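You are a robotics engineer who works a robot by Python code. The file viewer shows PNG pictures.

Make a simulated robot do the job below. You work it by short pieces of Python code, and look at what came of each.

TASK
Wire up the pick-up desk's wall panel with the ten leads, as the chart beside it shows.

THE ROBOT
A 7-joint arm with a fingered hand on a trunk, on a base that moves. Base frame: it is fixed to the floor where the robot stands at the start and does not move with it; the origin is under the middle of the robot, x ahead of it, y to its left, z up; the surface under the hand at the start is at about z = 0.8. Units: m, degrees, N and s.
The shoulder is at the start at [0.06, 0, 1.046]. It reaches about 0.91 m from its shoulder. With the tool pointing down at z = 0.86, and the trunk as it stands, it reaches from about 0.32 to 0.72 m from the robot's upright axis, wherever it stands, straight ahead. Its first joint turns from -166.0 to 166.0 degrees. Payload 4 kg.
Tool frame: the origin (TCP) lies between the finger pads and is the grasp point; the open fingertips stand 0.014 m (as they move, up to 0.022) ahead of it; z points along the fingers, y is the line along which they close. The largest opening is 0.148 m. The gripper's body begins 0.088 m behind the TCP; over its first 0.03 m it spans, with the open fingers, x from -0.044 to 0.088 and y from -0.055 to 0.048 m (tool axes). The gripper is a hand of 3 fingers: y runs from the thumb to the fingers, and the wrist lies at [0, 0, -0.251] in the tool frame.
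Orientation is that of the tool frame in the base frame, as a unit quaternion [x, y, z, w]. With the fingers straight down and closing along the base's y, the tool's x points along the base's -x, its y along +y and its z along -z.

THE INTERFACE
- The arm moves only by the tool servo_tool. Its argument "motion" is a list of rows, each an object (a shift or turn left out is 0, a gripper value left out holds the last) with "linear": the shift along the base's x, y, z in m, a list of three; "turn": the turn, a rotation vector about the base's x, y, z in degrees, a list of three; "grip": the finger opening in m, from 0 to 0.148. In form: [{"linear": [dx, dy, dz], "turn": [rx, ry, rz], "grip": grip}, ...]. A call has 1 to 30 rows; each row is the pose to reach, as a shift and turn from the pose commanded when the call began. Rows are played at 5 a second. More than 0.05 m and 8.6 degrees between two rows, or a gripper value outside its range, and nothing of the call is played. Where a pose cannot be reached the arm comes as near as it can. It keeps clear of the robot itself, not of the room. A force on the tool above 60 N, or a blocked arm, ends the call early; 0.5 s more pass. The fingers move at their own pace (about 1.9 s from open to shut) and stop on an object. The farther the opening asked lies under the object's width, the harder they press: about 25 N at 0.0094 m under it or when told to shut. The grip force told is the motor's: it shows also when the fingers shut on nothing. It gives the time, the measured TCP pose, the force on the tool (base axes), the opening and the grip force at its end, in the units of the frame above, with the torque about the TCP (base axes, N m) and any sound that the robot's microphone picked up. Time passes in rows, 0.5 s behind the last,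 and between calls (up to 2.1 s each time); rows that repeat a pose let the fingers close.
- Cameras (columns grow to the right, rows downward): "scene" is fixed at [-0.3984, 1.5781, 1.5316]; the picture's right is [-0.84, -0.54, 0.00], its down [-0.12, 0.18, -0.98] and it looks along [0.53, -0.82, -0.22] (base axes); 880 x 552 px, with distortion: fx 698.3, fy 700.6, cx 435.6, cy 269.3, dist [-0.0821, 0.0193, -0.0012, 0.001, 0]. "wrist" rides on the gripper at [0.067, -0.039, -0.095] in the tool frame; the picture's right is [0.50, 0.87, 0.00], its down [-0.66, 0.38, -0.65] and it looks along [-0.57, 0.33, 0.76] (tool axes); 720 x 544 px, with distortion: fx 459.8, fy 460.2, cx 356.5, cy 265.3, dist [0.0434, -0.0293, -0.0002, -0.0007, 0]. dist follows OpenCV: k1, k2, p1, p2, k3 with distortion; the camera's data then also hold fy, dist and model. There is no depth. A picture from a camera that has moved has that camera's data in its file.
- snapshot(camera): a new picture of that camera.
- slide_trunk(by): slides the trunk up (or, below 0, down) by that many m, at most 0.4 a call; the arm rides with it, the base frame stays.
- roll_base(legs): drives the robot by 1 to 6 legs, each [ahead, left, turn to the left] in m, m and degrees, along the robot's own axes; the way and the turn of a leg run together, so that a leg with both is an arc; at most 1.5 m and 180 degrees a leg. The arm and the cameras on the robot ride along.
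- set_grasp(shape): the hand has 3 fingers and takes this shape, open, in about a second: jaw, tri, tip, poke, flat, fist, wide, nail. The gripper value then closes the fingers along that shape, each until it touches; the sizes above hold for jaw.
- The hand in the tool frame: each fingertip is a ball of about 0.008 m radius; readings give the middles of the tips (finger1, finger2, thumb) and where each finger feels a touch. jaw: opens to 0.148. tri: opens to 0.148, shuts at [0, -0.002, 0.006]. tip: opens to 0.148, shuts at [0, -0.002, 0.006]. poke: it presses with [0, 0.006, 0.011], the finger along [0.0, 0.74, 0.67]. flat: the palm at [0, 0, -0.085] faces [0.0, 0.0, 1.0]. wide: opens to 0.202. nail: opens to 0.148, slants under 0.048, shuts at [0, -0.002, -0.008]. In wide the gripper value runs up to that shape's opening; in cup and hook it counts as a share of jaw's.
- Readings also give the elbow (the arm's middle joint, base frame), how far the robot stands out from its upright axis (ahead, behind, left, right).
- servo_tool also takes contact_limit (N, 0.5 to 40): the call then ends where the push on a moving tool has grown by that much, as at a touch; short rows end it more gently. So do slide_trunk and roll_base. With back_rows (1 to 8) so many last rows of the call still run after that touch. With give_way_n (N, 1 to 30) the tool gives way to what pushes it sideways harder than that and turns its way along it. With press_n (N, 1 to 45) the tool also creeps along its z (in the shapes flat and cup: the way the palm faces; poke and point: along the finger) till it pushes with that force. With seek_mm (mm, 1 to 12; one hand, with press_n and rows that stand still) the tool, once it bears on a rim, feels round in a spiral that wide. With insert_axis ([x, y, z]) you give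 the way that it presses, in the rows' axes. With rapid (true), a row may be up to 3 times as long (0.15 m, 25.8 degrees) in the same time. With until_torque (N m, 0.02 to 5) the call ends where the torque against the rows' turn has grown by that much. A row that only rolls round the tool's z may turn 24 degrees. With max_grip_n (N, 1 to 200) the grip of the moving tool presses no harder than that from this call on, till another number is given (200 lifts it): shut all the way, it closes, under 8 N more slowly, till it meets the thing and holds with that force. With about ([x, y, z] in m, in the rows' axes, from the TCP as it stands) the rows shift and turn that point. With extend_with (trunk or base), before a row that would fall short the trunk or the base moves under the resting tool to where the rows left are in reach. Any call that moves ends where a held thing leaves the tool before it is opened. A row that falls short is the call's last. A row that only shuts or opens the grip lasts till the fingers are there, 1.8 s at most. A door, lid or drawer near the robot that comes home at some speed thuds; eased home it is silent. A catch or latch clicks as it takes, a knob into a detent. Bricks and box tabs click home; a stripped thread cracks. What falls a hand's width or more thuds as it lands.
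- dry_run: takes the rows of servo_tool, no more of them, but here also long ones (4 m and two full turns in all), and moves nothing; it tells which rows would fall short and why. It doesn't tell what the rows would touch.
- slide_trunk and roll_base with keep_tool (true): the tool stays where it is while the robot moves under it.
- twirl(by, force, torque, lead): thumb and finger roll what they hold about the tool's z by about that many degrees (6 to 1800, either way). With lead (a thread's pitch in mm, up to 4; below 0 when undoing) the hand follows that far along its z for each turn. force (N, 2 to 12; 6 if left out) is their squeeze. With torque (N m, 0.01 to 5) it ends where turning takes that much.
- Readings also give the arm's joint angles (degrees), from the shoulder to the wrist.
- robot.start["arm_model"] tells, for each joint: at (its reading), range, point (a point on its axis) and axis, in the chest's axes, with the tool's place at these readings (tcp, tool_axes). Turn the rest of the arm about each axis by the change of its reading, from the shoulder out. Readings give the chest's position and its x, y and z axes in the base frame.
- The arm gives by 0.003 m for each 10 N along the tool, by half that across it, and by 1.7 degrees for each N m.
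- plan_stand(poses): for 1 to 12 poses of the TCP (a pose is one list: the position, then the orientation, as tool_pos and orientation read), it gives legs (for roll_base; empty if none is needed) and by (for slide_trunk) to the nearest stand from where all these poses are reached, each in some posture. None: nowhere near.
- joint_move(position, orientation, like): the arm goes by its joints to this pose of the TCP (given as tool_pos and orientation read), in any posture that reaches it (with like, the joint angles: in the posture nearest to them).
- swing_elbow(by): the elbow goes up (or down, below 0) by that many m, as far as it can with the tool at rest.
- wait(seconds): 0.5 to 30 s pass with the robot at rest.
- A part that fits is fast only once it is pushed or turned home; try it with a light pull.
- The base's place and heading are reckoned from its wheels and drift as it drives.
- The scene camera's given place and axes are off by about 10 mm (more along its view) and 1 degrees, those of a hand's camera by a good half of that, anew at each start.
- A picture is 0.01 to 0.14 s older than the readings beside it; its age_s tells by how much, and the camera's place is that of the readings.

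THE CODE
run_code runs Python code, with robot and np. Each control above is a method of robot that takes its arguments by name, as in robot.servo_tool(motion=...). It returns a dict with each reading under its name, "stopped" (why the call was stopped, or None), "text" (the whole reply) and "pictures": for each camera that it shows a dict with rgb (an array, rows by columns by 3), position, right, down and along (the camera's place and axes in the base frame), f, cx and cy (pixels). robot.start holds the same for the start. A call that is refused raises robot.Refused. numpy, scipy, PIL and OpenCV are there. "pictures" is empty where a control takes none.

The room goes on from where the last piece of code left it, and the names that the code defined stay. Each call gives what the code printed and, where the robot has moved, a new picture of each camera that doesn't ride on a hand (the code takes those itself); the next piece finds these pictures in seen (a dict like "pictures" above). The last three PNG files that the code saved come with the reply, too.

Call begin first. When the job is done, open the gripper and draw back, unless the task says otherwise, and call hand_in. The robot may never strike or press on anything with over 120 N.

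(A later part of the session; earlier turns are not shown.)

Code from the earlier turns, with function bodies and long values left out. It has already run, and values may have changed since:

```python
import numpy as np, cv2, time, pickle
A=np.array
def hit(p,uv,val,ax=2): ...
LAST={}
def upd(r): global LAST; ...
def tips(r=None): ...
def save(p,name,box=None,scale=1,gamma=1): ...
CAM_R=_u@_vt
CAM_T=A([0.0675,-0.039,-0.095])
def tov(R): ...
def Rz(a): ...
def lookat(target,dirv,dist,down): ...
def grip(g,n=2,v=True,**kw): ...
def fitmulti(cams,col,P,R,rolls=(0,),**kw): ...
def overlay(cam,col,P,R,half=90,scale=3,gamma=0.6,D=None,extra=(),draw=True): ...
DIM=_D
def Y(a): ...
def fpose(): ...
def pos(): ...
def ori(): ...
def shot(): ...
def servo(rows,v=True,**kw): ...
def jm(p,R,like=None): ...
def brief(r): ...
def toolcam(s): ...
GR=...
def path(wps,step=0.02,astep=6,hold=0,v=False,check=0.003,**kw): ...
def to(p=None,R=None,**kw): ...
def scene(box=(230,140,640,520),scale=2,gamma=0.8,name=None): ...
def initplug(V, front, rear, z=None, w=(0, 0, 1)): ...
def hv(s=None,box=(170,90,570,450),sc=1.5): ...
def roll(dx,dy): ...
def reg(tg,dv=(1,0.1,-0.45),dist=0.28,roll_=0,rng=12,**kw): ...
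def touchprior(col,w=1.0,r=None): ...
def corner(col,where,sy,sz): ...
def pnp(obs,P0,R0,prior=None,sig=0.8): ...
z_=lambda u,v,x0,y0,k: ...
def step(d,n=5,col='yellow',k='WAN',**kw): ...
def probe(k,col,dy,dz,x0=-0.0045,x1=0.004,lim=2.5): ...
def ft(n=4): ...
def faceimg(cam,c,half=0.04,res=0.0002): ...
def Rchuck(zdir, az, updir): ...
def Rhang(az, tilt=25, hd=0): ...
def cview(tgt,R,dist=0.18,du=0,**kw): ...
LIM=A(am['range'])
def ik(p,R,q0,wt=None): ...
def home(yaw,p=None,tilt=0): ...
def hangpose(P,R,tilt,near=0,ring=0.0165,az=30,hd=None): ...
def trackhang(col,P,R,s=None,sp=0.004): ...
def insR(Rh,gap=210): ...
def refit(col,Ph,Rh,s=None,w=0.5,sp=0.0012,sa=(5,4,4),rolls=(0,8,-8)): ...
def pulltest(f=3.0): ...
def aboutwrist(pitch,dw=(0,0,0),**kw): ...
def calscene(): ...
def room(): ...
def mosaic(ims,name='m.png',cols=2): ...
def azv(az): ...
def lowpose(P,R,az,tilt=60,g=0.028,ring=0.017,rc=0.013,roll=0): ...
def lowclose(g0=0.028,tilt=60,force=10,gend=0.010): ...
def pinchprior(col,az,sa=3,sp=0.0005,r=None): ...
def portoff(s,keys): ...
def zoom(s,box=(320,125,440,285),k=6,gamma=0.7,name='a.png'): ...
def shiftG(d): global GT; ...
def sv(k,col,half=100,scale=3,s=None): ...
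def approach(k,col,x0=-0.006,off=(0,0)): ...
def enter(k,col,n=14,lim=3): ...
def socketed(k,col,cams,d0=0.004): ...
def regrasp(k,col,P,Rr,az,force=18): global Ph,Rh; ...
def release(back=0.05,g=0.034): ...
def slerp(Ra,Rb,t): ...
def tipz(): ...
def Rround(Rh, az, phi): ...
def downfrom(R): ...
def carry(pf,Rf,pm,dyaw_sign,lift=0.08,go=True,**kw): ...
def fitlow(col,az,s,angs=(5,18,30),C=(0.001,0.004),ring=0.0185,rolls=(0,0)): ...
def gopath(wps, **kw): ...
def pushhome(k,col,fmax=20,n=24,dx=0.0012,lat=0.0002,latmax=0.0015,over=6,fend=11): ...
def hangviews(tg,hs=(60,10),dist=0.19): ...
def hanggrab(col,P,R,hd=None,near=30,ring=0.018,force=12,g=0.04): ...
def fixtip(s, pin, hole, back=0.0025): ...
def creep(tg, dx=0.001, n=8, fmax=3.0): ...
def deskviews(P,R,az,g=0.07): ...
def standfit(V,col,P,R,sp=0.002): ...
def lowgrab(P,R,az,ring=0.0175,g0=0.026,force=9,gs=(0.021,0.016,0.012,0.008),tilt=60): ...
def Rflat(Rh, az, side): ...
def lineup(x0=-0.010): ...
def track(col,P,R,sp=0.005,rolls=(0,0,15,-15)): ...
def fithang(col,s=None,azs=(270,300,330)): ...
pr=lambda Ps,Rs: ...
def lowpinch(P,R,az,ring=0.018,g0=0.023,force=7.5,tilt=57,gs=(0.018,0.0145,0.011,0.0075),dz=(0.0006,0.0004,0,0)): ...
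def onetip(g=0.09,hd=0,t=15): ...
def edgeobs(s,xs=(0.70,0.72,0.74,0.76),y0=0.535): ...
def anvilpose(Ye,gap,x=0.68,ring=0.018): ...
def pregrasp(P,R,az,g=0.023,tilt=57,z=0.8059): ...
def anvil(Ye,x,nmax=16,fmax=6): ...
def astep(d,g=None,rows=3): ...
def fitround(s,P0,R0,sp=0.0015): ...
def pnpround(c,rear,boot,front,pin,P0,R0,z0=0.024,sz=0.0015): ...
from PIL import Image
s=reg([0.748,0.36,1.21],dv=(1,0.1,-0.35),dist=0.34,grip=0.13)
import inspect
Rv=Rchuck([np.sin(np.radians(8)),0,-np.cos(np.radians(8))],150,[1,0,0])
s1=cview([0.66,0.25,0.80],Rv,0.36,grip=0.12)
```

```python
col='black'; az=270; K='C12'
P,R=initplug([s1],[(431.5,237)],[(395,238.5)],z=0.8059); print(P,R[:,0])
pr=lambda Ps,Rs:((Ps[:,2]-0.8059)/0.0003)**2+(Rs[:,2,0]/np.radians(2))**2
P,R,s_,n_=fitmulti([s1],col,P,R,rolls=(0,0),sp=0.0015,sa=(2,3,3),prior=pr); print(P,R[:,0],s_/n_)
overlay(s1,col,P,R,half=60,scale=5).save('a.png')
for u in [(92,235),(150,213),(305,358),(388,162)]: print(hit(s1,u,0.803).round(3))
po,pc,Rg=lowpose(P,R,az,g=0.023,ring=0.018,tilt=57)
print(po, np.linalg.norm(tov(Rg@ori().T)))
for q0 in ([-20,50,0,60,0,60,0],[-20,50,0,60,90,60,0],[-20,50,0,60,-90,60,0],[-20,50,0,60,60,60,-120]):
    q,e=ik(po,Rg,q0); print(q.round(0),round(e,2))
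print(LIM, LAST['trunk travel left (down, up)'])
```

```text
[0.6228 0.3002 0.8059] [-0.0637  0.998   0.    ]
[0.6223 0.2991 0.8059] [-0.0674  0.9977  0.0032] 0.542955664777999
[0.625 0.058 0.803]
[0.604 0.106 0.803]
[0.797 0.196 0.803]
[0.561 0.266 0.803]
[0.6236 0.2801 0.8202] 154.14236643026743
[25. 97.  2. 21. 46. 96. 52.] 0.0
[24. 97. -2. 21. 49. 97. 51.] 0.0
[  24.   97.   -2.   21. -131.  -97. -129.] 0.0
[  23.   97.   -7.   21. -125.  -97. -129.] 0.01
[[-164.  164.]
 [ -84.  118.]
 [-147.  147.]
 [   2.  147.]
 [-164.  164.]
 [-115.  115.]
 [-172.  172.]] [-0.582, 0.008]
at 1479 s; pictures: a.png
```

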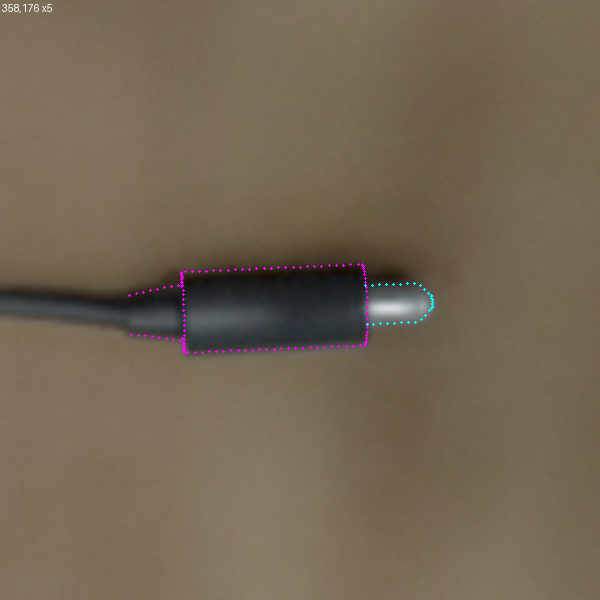

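```python
p0,R0=fpose(); Dg=downfrom(Rg); D0=downfrom(R0)
a=tov(Dg@D0.T)[2]; a=a-360 if a>0 else a; print(a)
pm=A([0.44,0.28,0.95])
wps=[(pm,D0)]+[(pm,Rz(a*k/4)@D0) for k in range(1,5)]+[(A([0.45,0.28,0.91]),slerp(Dg,Rg,0.5)),(A([0.47,0.28,0.865]),Rg)]
path(wps,step=0.03,astep=8,grip=0.04,v=True); print(LAST['joint angles'],LAST['elbow'])
```

```text
-146.1060096759211
t=1485 pos=[0.4685 0.2809 0.8655] F=[0.2, 0.1, -0.1] gap=0.0386 gf=0.0
[20.5, 63.8, -15.5, 89.8, 55.3, 83.6, 16.2] [0.3559, 0.2069, 1.2641]
at 1485 s; pictures: scene
```

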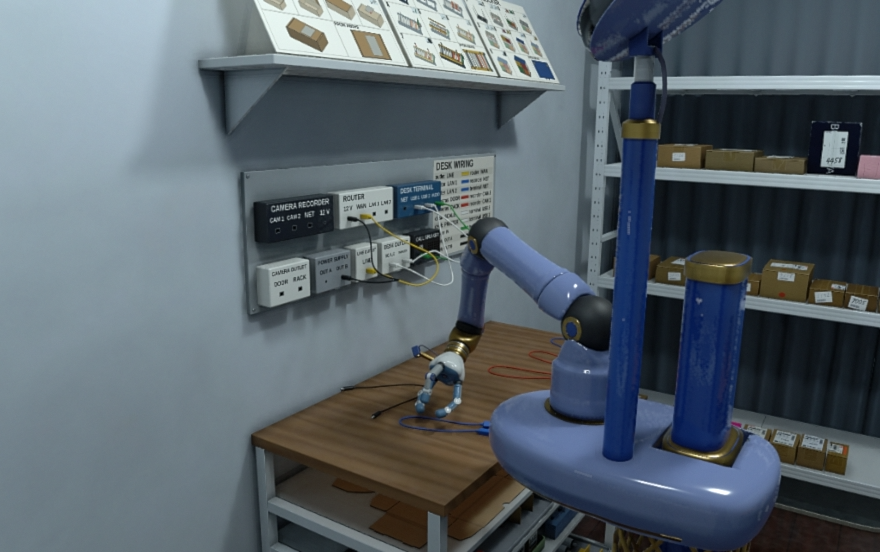

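```python
r=upd(robot.slide_trunk(by=-0.08,keep_tool=True)); print(brief(r),r['joint angles'],r['elbow'])
to([0.54,0.28,0.845],Rg,step=0.02,check=None,contact_limit=None) if False else to([0.54,0.28,0.845],Rg,step=0.02,check=None)
print(LAST['joint angles'],LAST['elbow'])
to([0.60,0.28,0.838],Rg,step=0.015,check=None); print(brief(LAST),LAST['joint angles'],LAST['elbow'])
P,R,im=pregrasp(P,R,270); im.save('a.png'); print(brief(LAST),LAST['joint angles'],LAST['elbow'])
```

```text
t=1487 pos=[0.4684 0.2811 0.8665] F=[0.0, 0.4, 0.2] gap=0.0386 gf=0.1 [18.7, 52.7, -17.9, 94.5, 53.3, 88.3, 20.6] [0.3337, 0.2283, 1.2415]
[18.5, 63.1, -15.0, 75.2, 55.9, 91.3, 30.2] [0.3621, 0.2165, 1.1854]
t=1490 pos=[0.5994 0.2785 0.8384] F=[0.2, -0.2, 0.0] gap=0.0386 gf=0.0 [19.4, 72.1, -13.0, 55.3, 57.6, 95.1, 39.9] [0.372, 0.2098, 1.136]
shift [-2.1 -0.2  0. ] [-0.11  0.99 -0.01] 0.37
t=1491 pos=[0.6242 0.28   0.8343] F=[0.26, -0.21, 0.14] gap=0.0215 gf=0.2 [19.7, 77.8, -12.2, 43.3, 58.3, 97.4, 46.2] [0.3761, 0.2044, 1.101]
at 1491 s; pictures: scene, a.png
```

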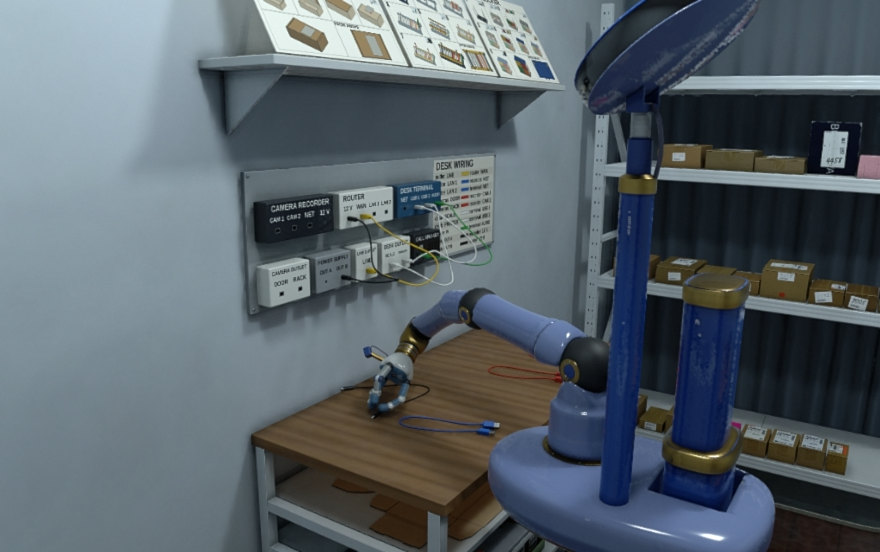

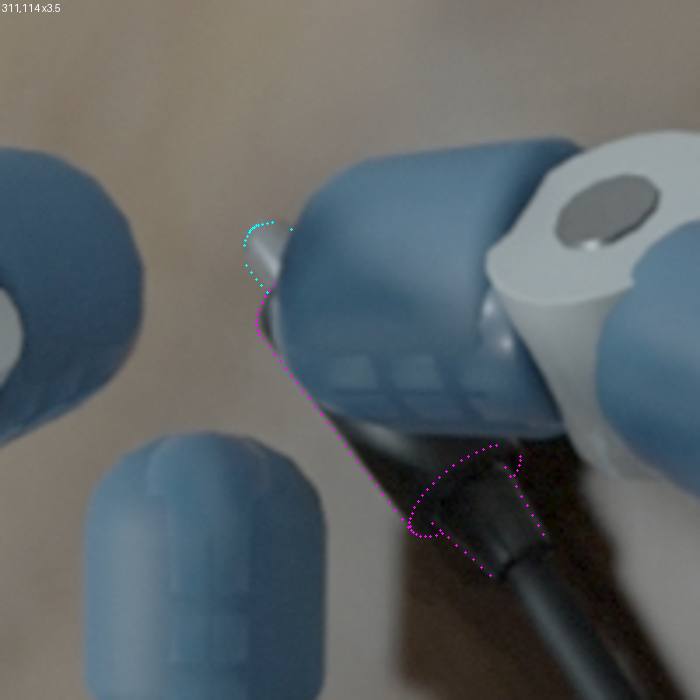

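```python
lowpinch(P,R,270,gs=(0.018,0.0145,0.0105,0.006),force=4)
to(pos()+[0,0,0.007],step=0.003,hold=2,check=None,v=True)
s=shot(); Ph,Rh,c=fitlow(col,270,s,angs=(20,30,38),C=(0.004,0.007))
mosaic([overlay(c,col,Ph,Rh,half=110,scale=3),hv(s)],'a.png'); print(tips().round(4).tolist())
```

```text
t=1495 pos=[0.622  0.2799 0.8204] F=[0.7, 0.0, 1.4] gap=0.0218 gf=0.1 STOPPED: stopped in row 7: the force on the tool changed by as much as was asked touch:[[.0205,.0162,.0113],[-.019,.0161,.0116],-]
tips [0.81   0.8095 0.8332] off [-0.3 -0.1  0.2]
0.018 [0.8095 0.8097 0.8308] [[0.0154, 0.0085, 0.0055], [-0.0149, 0.0077, 0.0062], [-0.0005, -0.0172, 0.0058]] gf 0.0 [True, True, False] None
0.0145 [0.8082 0.8096 0.8284] [[0.0135, 0.0089, 0.0061], [-0.0134, 0.0073, 0.0058], [-0.0008, -0.015, 0.0056]] gf 0.1 [False, False, False] None
0.0105 [0.8119 0.8118 0.8264] [[0.0127, 0.0046, 0.0057], [-0.0126, 0.0052, 0.0049], [0.0, -0.0112, 0.0033]] gf 4.2 [True, True, False] None
t=1498 pos=[0.6231 0.2803 0.8189] F=[-0.38, -0.13, 0.09] gap=0.0136 gf=4.2 touch:[[.0062,.0065,.0061],[-.0063,.0074,.0068],-]
t=1499 pos=[0.6231 0.2796 0.8272] F=[-0.32, -0.02, 0.27] gap=0.0129 gf=3.9 touch:[[.0052,.0072,.0063],[-.0065,.0067,.0065],-]
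in hand [-0.0001 -0.0013  0.0215] [ 0.011 -0.574  0.819] [-1.    -0.005  0.01 ] [0.33, 0.33, 0.33]
[[0.0127, 0.0046, 0.0057], [-0.0126, 0.0052, 0.0049], [-0.0003, -0.0108, 0.0046]]
at 1499 s; pictures: scene, a.png
```

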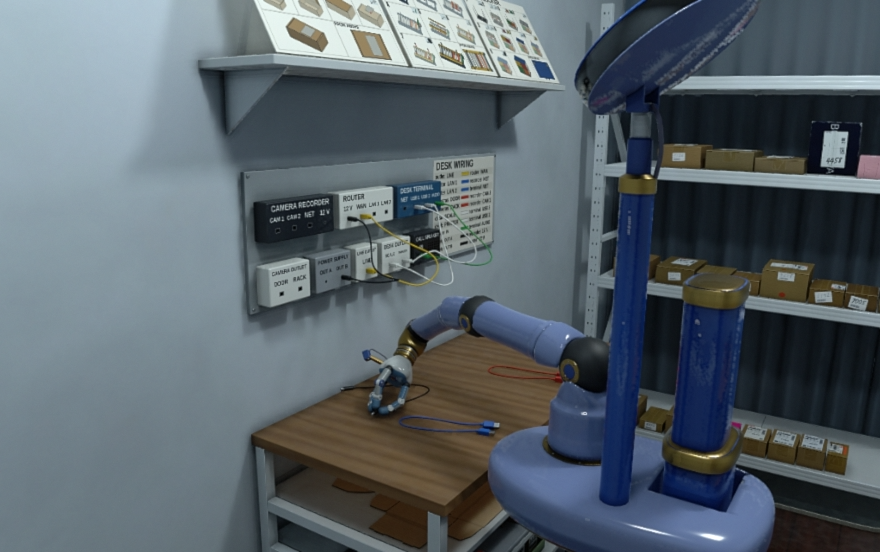

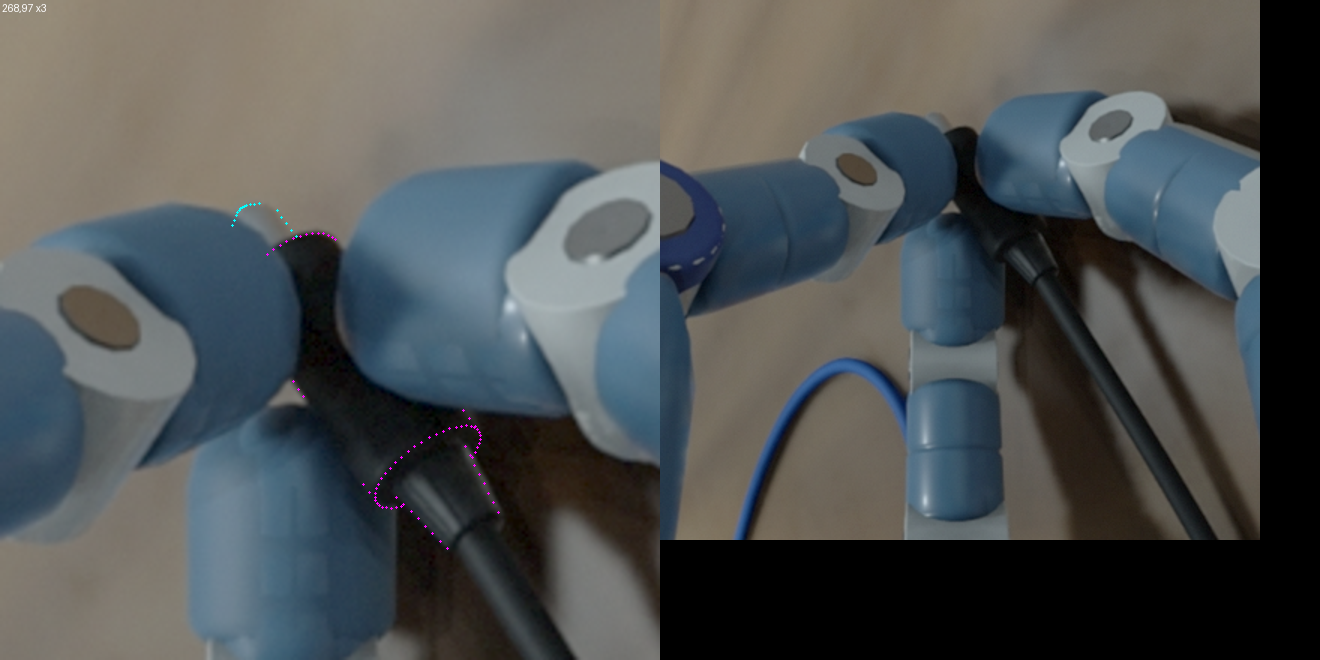

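```python
p0,R0=fpose(); hd=np.degrees(np.arctan2(*(R0@Rh[:,0])[[1,0]])); print(hd)
wps=[(A([0.625,0.36,0.830]),Rz(-hd*0.15)@R0),(A([0.64,0.44,0.830]),Rz(-hd*0.45)@R0),(A([0.665,0.49,0.830]),Rz(-hd*0.8)@R0),(A([0.68,0.505,0.830]),Rz(-hd)@R0)]
gopath(wps,step=0.01,astep=4,hold=2,check=None,v=True); print(LAST['joint angles'])
s=shot(); print(edgeobs(s)); print(tips().round(4).tolist())
mosaic([overlay(toolcam(s),col,Ph,Rh,half=110,scale=3),save(s,None,None,1,0.7)],'a.png')
```

```text
95.30256142975266
t=1506 pos=[0.6793 0.5063 0.8283] F=[-0.08, -0.58, -0.22] gap=0.0127 gf=3.7 touch:[[.0062,.0075,.0055],[-.0048,.0059,.006],-]
[-66.6, 73.5, -58.4, 107.3, 163.4, 29.1, 77.8]
[[0.76   0.5342]]
[[0.0111, 0.0048, 0.0042], [-0.0114, 0.0051, 0.0053], [-0.0003, -0.0108, 0.0046]]
at 1506 s; pictures: scene, a.png
```

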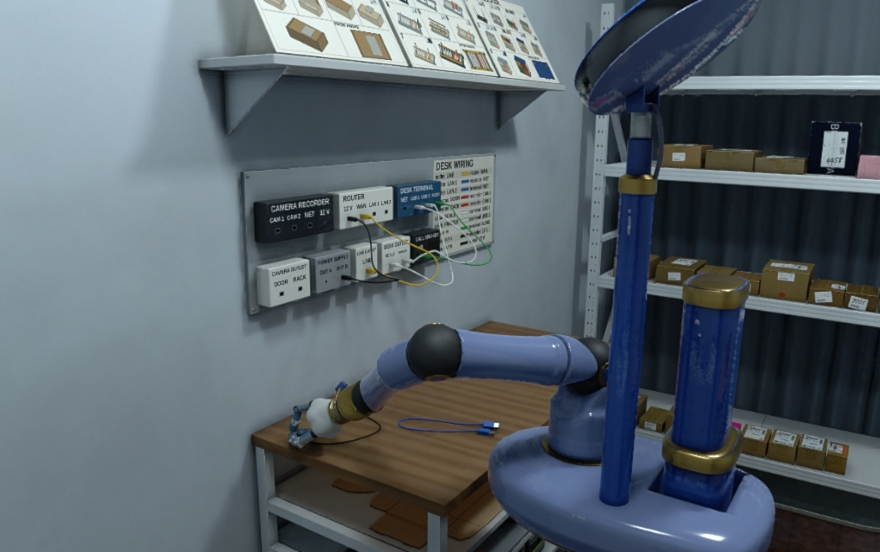

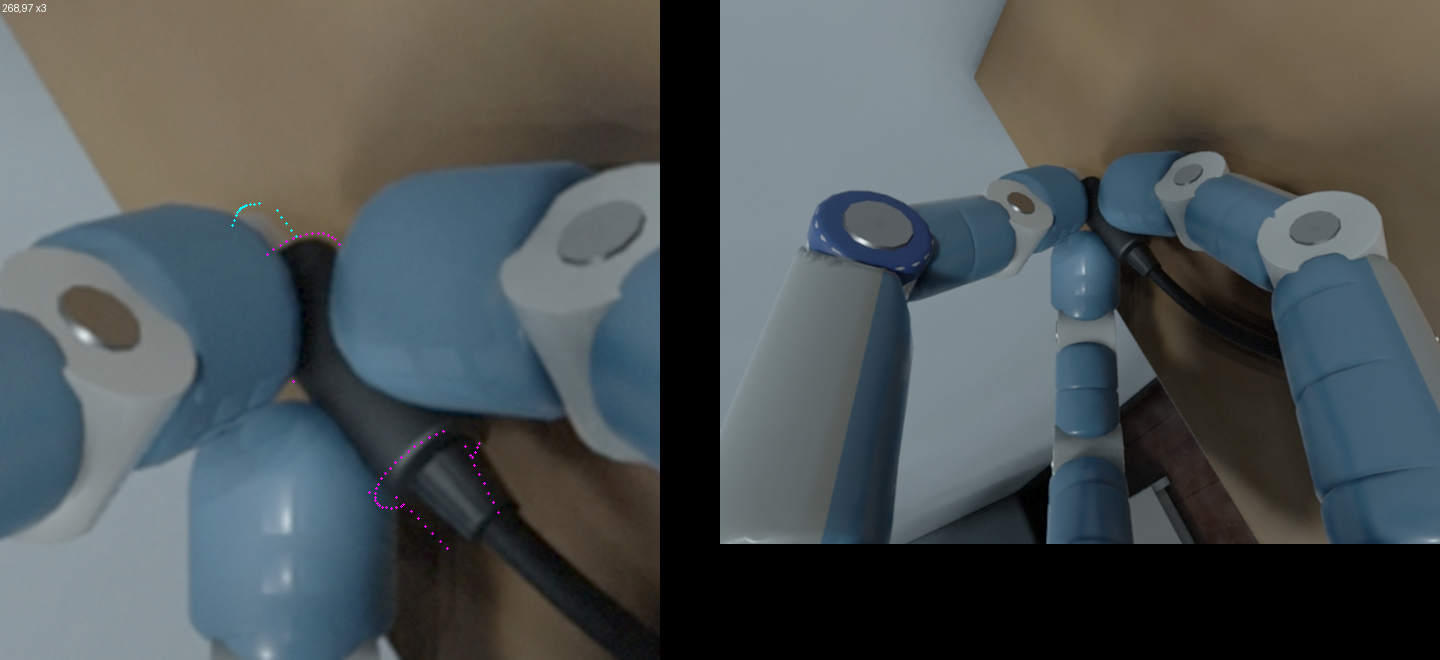

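```python
c=toolcam(s)
P1,R1,s_,n_=fitmulti([c],col,Ph,Rh,rolls=(0,0,0),prior=touchprior(col,0.5),sp=0.001,sa=(2,6,6)); print(P1,R1[:,0].round(3),s_/n_,P1-0.018*R1[:,0])
print(edgeobs(s,xs=(0.58,0.60,0.62,0.64,0.75,0.76,0.77,0.78,0.79)))
overlay(c,col,P1,R1,half=110,scale=4).save('a.png')
Ph0,Rh0=Ph,Rh; Ph,Rh=P1,R1
pa,Ra=anvilpose(0.533,0.005,x=0.68); print(pa,np.linalg.norm(tov(Ra@ori().T)))
q,e=ik(pa,Ra,LAST['joint angles']); print(q.round(0),e)
print(robot.dry_run(motion=[{'linear':(GR.T@(pa-pos())).tolist(),'turn':(GR.T@tov(Ra@ori().T)).tolist()}])['text'])
```

```text
[-0.0004 -0.0008  0.0207] [-0.061 -0.575  0.816] 0.33498424120473075 [0.0007 0.0095 0.006 ]
[[0.6    0.5348]
 [0.75   0.5345]
 [0.76   0.5342]
 [0.77   0.5345]
 [0.78   0.5345]
 [0.79   0.5342]]
[0.6806 0.5493 0.8147] 47.38386522088083
[-74.  88. -59.  81. 155. -24.  66.] 0.0006160852267908938
every row is in reach
fingertips at the last pose, as now bent (base frame): [[0.689, 0.523, 0.818], [0.691, 0.538, 0.801], [0.698, 0.539, 0.819]]
at 1508 s; pictures: scene, a.png
```

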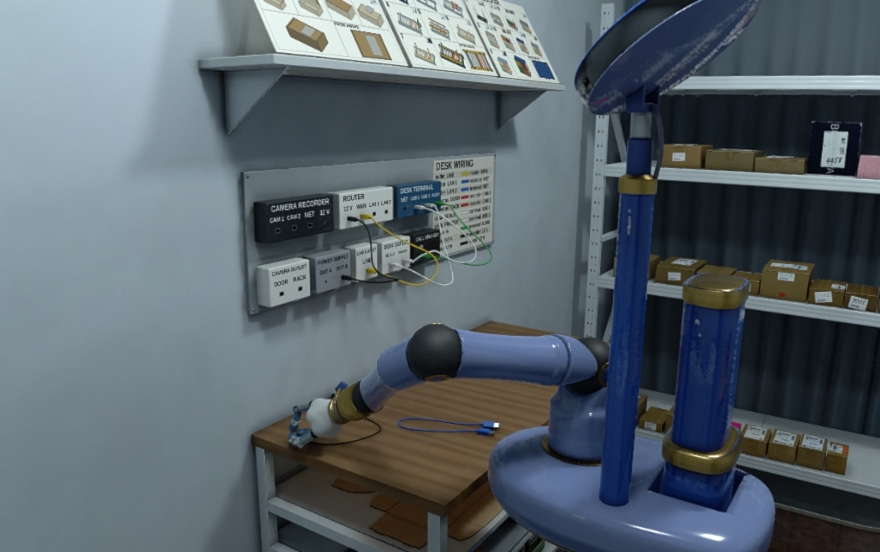

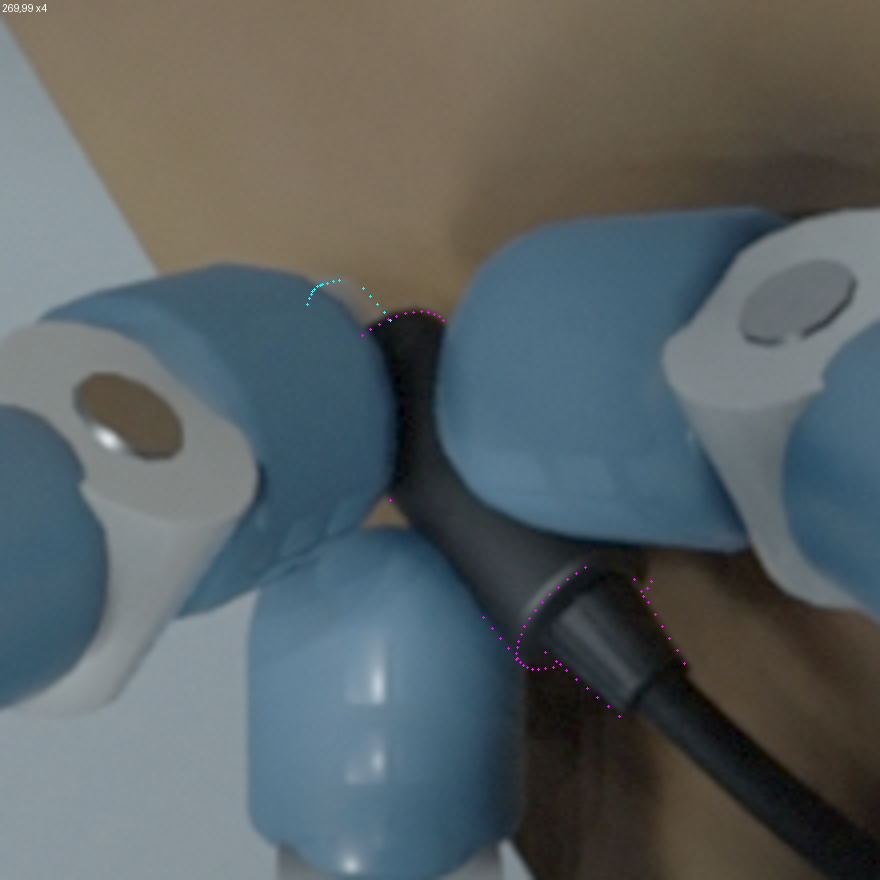

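```python
servo([{'linear':[0,0,-0.001*j]} for j in range(1,11)],contact_limit=1.2); print(tipz(),tips().round(4).tolist())
grip(0.019,n=2); print(tipz())
s=shot(); im1=hv(s)
r=upd(robot.swing_elbow(by=0.2)); print(brief(r),r['joint angles'],r['elbow'])
s=shot(); mosaic([im1,hv(s)],'a.png'); print(tipz())
```

```text
t=1513 pos=[0.6818 0.506  0.8179] F=[-0.5, -0.3, 0.8] gap=0.0127 gf=3.6 touch:[[.0057,.0072,.0056],[-.0046,.0068,.0058],-]
[0.8116 0.8106 0.8244] [[0.0111, 0.0048, 0.0042], [-0.0114, 0.0051, 0.0053], [-0.0003, -0.0108, 0.0046]]
t=1514 pos=[0.6812 0.5059 0.8189] F=[0.17, -0.39, 0.59] gap=0.0187 gf=0.0 touch:[[.0157,.0133,.0092],[-.017,.0138,.011],-]
[0.8087 0.8084 0.8301]
t=1515 pos=[0.6811 0.5043 0.8195] F=[-0.1, 0.7, 1.6] gap=0.0192 gf=0.0 touch:[[.0173,.015,.0107],[-.0166,.015,.0113],-] | out of reach, approached as far as the arm can: row 1 [-67.2, 76.3, -59.6, 106.9, 163.2, 30.0, 80.8] [0.2331, 0.6262, 1.126]
[0.8087 0.809  0.8307]
at 1515 s; pictures: scene, a.png
```

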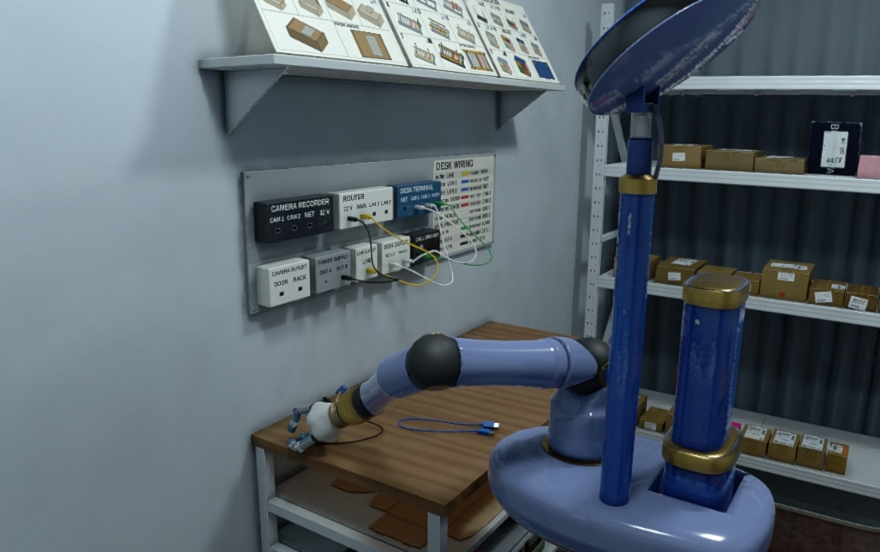

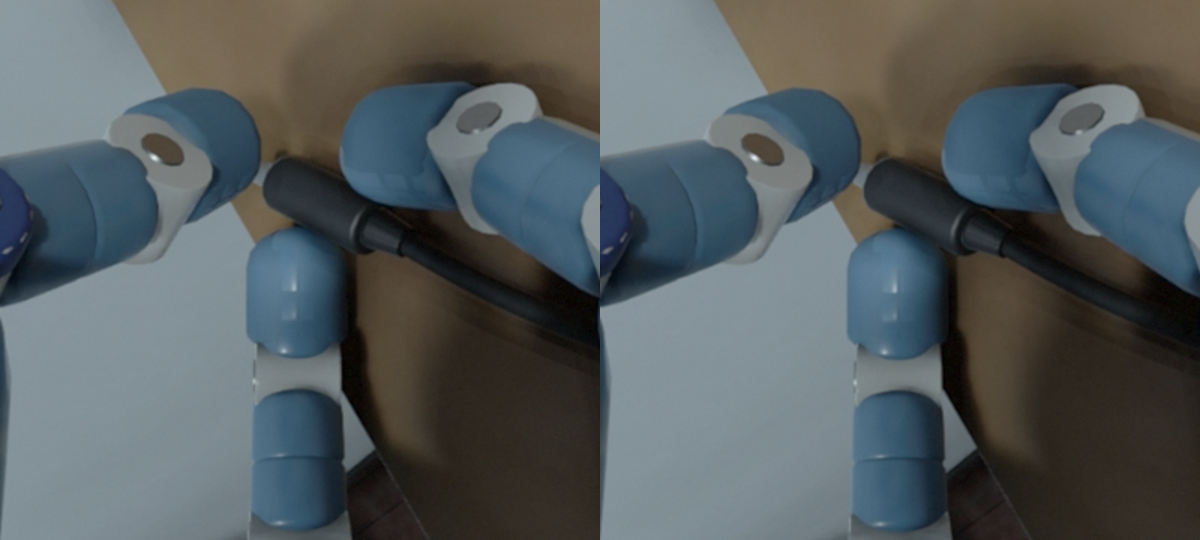

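```python
servo([{'linear':[0,0,0.001]}]+[{'linear':[0,-0.003*j,0.001]} for j in range(1,6)]); 
to(pos()+[0,0,0.05],step=0.006,hold=1,check=None,v=True)
s=shot(); im1=save(s,None,None,1,0.7)
p,Rr=fpose(); p2=p+[-0.06,-0.02,0.06]
to(p2,step=0.02,check=None,grip=0.06)
q,e=ik(p2,Rr,[10,35,0,110,0,-20,-90]); print(q.round(0),e)
jm(p2,Rr,q)
s=shot(); mosaic([im1,save(s,None,None,1,0.7)],'a.png')
```

```text
t=1516 pos=[0.6803 0.4904 0.8204] F=[0.3, 0.0, 0.9] gap=0.0186 gf=0.1 touch:[[.0153,.0149,.0111],[-.0166,.0148,.0107],-]
t=1519 pos=[0.6795 0.492  0.8706] F=[-0.8, 0.6, 0.1] gap=0.0181 gf=0.1
[ -48.   33.  -30.  125.   15.  -27. -170.] 0.06365022924162361
t=1525 pos=[0.6196 0.472  0.9316] F=[0.5, -0.1, 0.7] gap=0.0584 gf=0.1 [-52.5, 34.5, -36.3, 125.0, 10.2, -26.7, -162.6]
at 1525 s; pictures: scene, a.png
```

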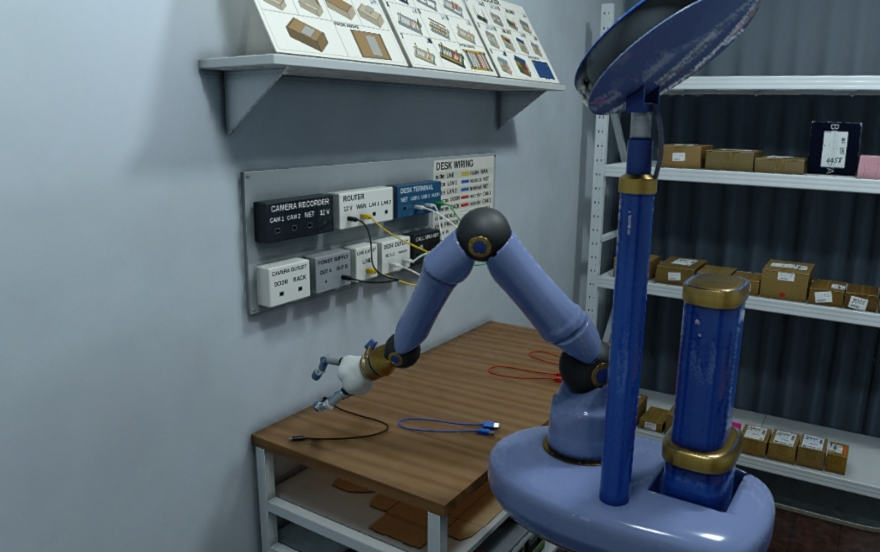

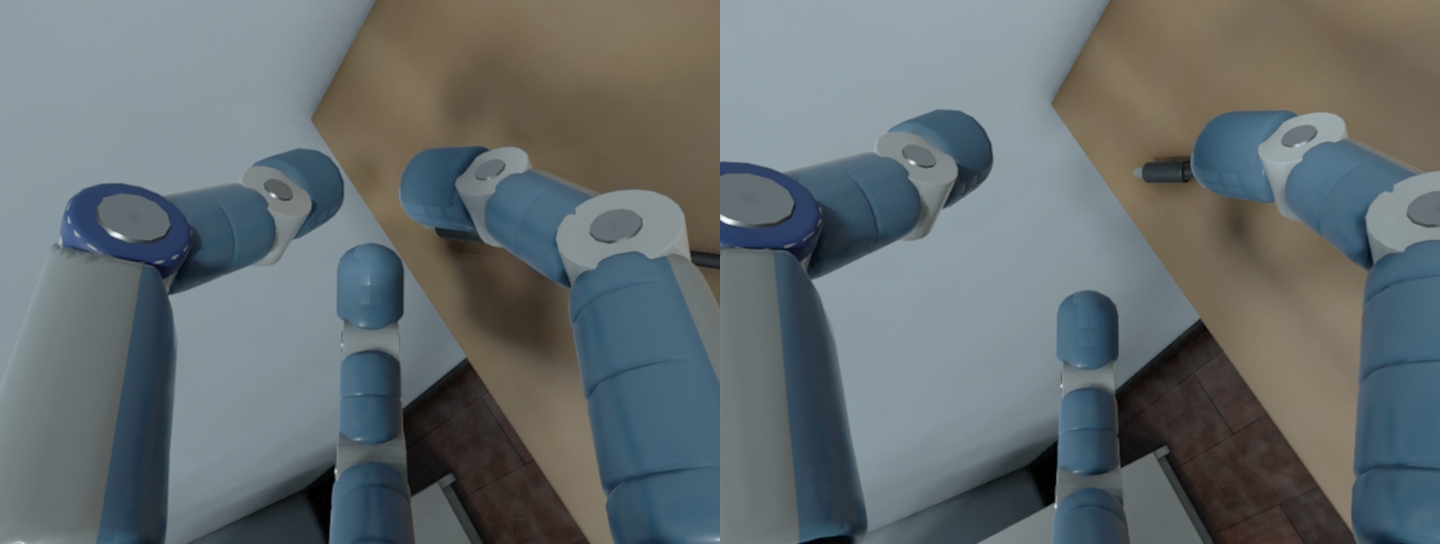

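```python
home(0,p=[0.45,0.42,1.0])
Rv=Rchuck([0,0,-1],150,[1,0,0])
s1=cview([0.64,0.40,0.80],Rv,0.37,grip=0.14); print(brief(LAST),LAST['joint angles'])
Image.fromarray(s1['rgb']).resize((1440,1088)).save('a.png')
```

```text
t=1527 pos=[0.4514 0.4205 1.0005] F=[-0.2, -0.7, -0.1] gap=0.0590 gf=0.0 [-13.2, 11.0, -0.5, 110.6, 0.0, 58.2, -78.1]
t=1528 pos=[0.4715 0.4028 0.9821] F=[0.1, -0.04, -0.22] gap=0.1401 gf=0.0 [-13.9, 15.3, -4.8, 108.5, 1.5, 56.5, -52.7]
at 1528 s; pictures: scene, a.png
```

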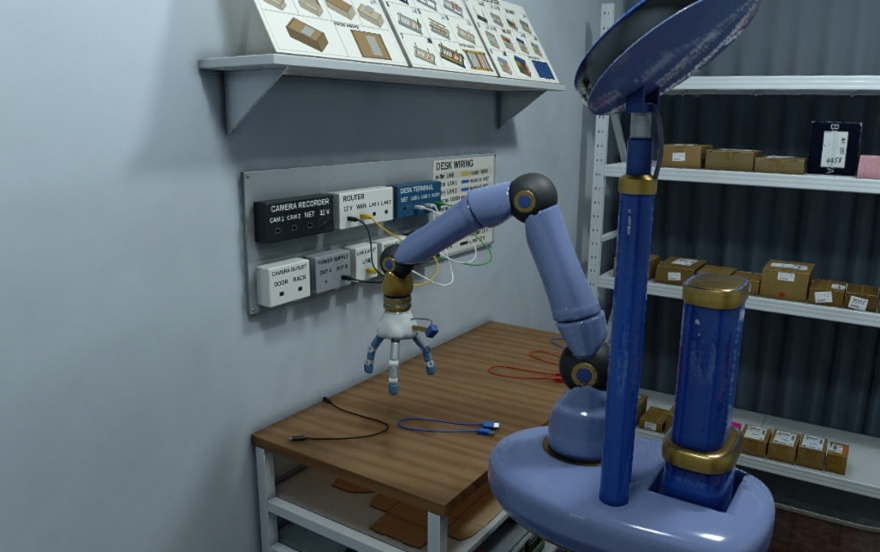

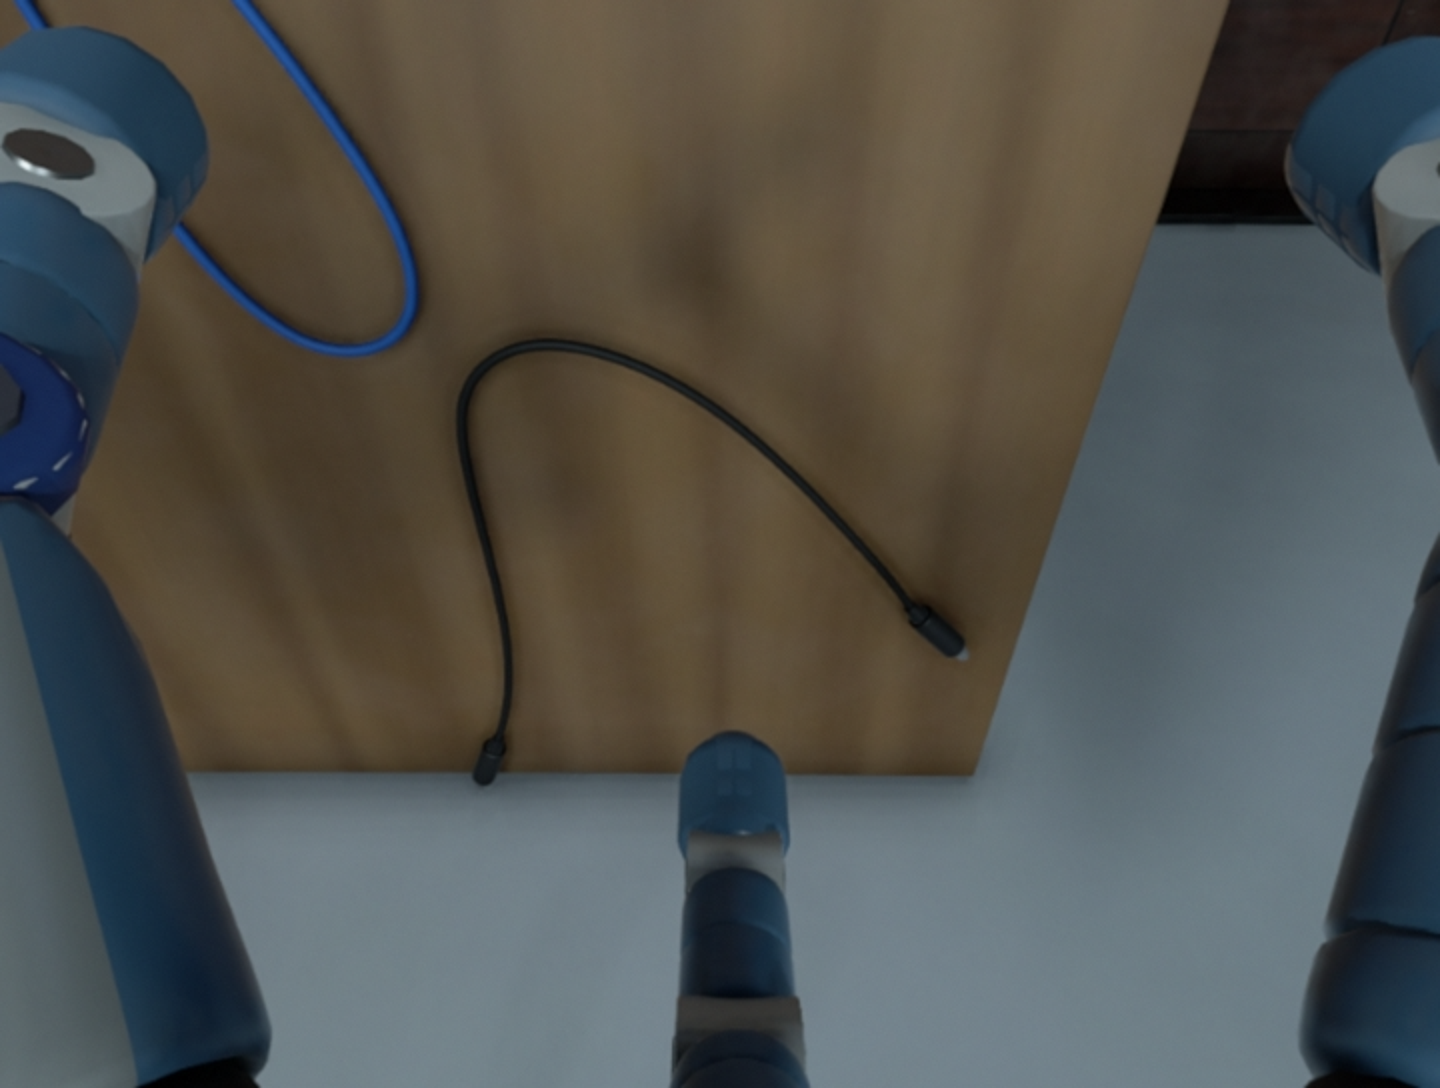

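```python
for u in [(478,324),(460,306),(245,181),(275,172),(330,187),(231,210),(242,385),(205,160)]: print(u,hit(s1,u,0.803).round(3))
Rt=Rhang(30,20,-60); to([0.52,0.36,0.92],Rt,step=0.03,astep=8,grip=0.09,hold=3); t1=tips()[0]; print(t1,tipz())
def tipto(x,y,z,**kw): return to(A([x,y,z])-Rt@t1,Rt,**kw)
b=hit(s1,(262,202),0.803); print(b)
tipto(b[0],b[1],0.818,step=0.02,hold=1,check=None)
servo([{'linear':[0,0,-0.001*j]} for j in range(1,14)],contact_limit=1.2); print(tipz(),LAST['joint angles'])
s=shot(); save(s,'a.png',None,1.2,0.7)
```

```text
(478, 324) [0.704 0.508 0.803]
(460, 306) [0.681 0.489 0.803]
(245, 181) [0.561 0.323 0.803]
(275, 172) [0.554 0.344 0.803]
(330, 187) [0.565 0.381 0.803]
(231, 210) [0.585 0.309 0.803]
(242, 385) [0.798 0.284 0.803]
(205, 160) [0.545 0.299 0.803]
[0.045  0.0261 0.0066] [0.8957 0.9233 0.9231]
[0.5775 0.3323 0.803 ]
t=1535 pos=[0.6014 0.2927 0.8332] F=[-0.6, 0.1, 0.7] gap=0.0899 gf=0.0 STOPPED: stopped in row 10: the force on the tool changed by as much as was asked touch:[[.0478,.0249,.0154],-,-]
[0.8093 0.837  0.8368] [-11.8, 43.2, -10.6, 96.2, -19.2, 33.6, -40.5]
at 1535 s; pictures: scene, a.png
```

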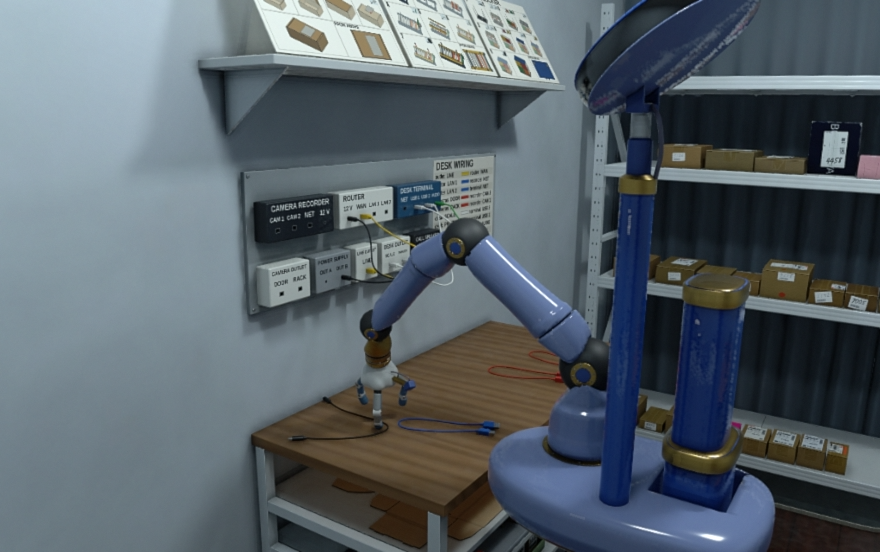

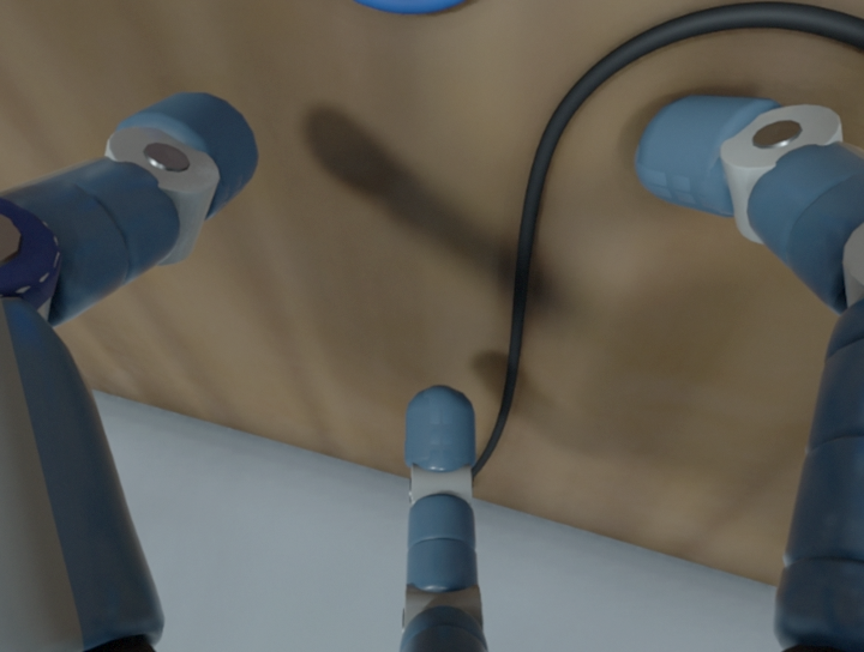

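```python
z=tipz()[0]+0.0002
path([(A([0.55,0.34,z])-Rt@t1,Rt),(A([0.51,0.375,z])-Rt@t1,Rt),(A([0.475,0.425,z])-Rt@t1,Rt)],step=0.008,check=None,v=True,hold=1); print(tipz())
s=shot(); mosaic([save(s,None,None,1,0.7),scene((240,360,460,500),3.3)],'a.png')
```

```text
t=1539 pos=[0.4974 0.3844 0.8334] F=[0.9, -0.2, 1.0] gap=0.0905 gf=0.1 touch:[[.0472,.0298,.015],-,-]
[0.8095 0.8368 0.8374]
at 1539 s; pictures: scene, a.png
```

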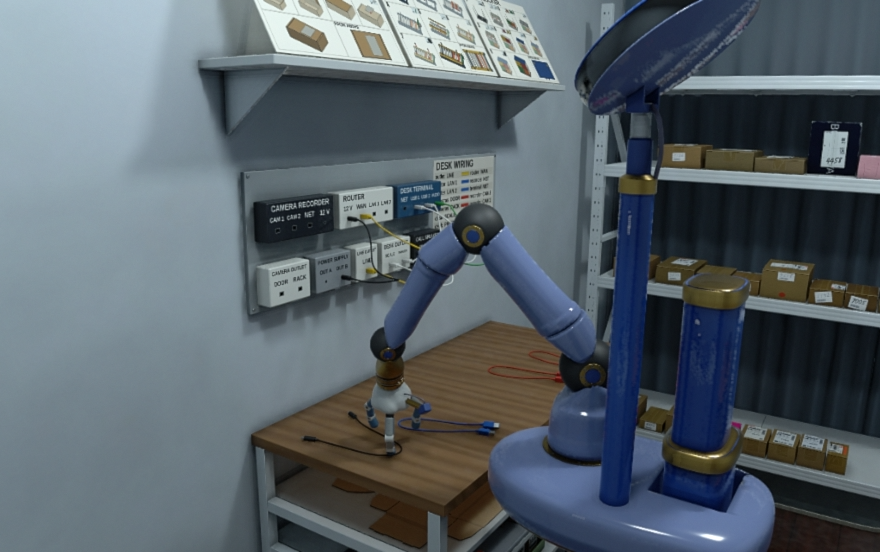

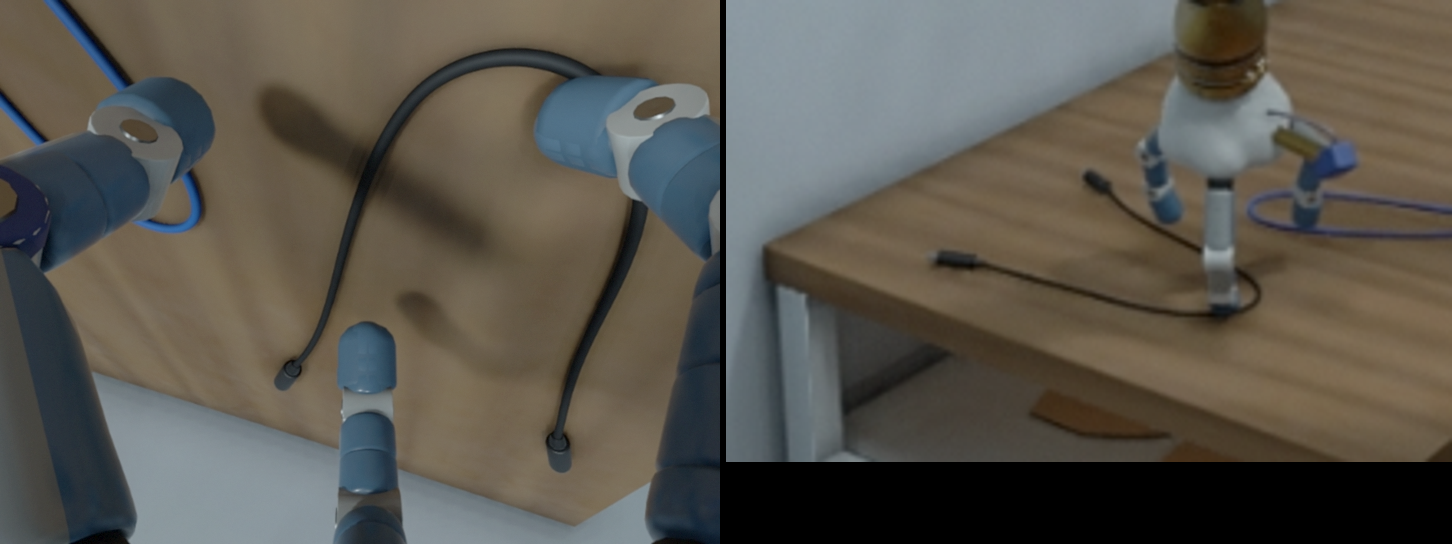

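```python
print(hit(s,(560,462),0.806).round(3),hit(s,(557,440),0.806).round(3))
path([(A([0.472,0.47,z])-Rt@t1,Rt)],step=0.008,check=None,v=True,hold=1)
to(pos()+[0.004,-0.004,0.06],step=0.01,check=None,hold=1)
s=shot(); mosaic([save(s,None,None,1,0.7),scene((240,360,460,500),3.3)],'a.png')
```

```text
[0.679 0.487 0.806] [0.652 0.477 0.806]
t=1543 pos=[0.4952 0.4296 0.8336] F=[-0.7, 0.6, -0.4] gap=0.0897 gf=0.1
at 1544 s; pictures: scene, a.png
```

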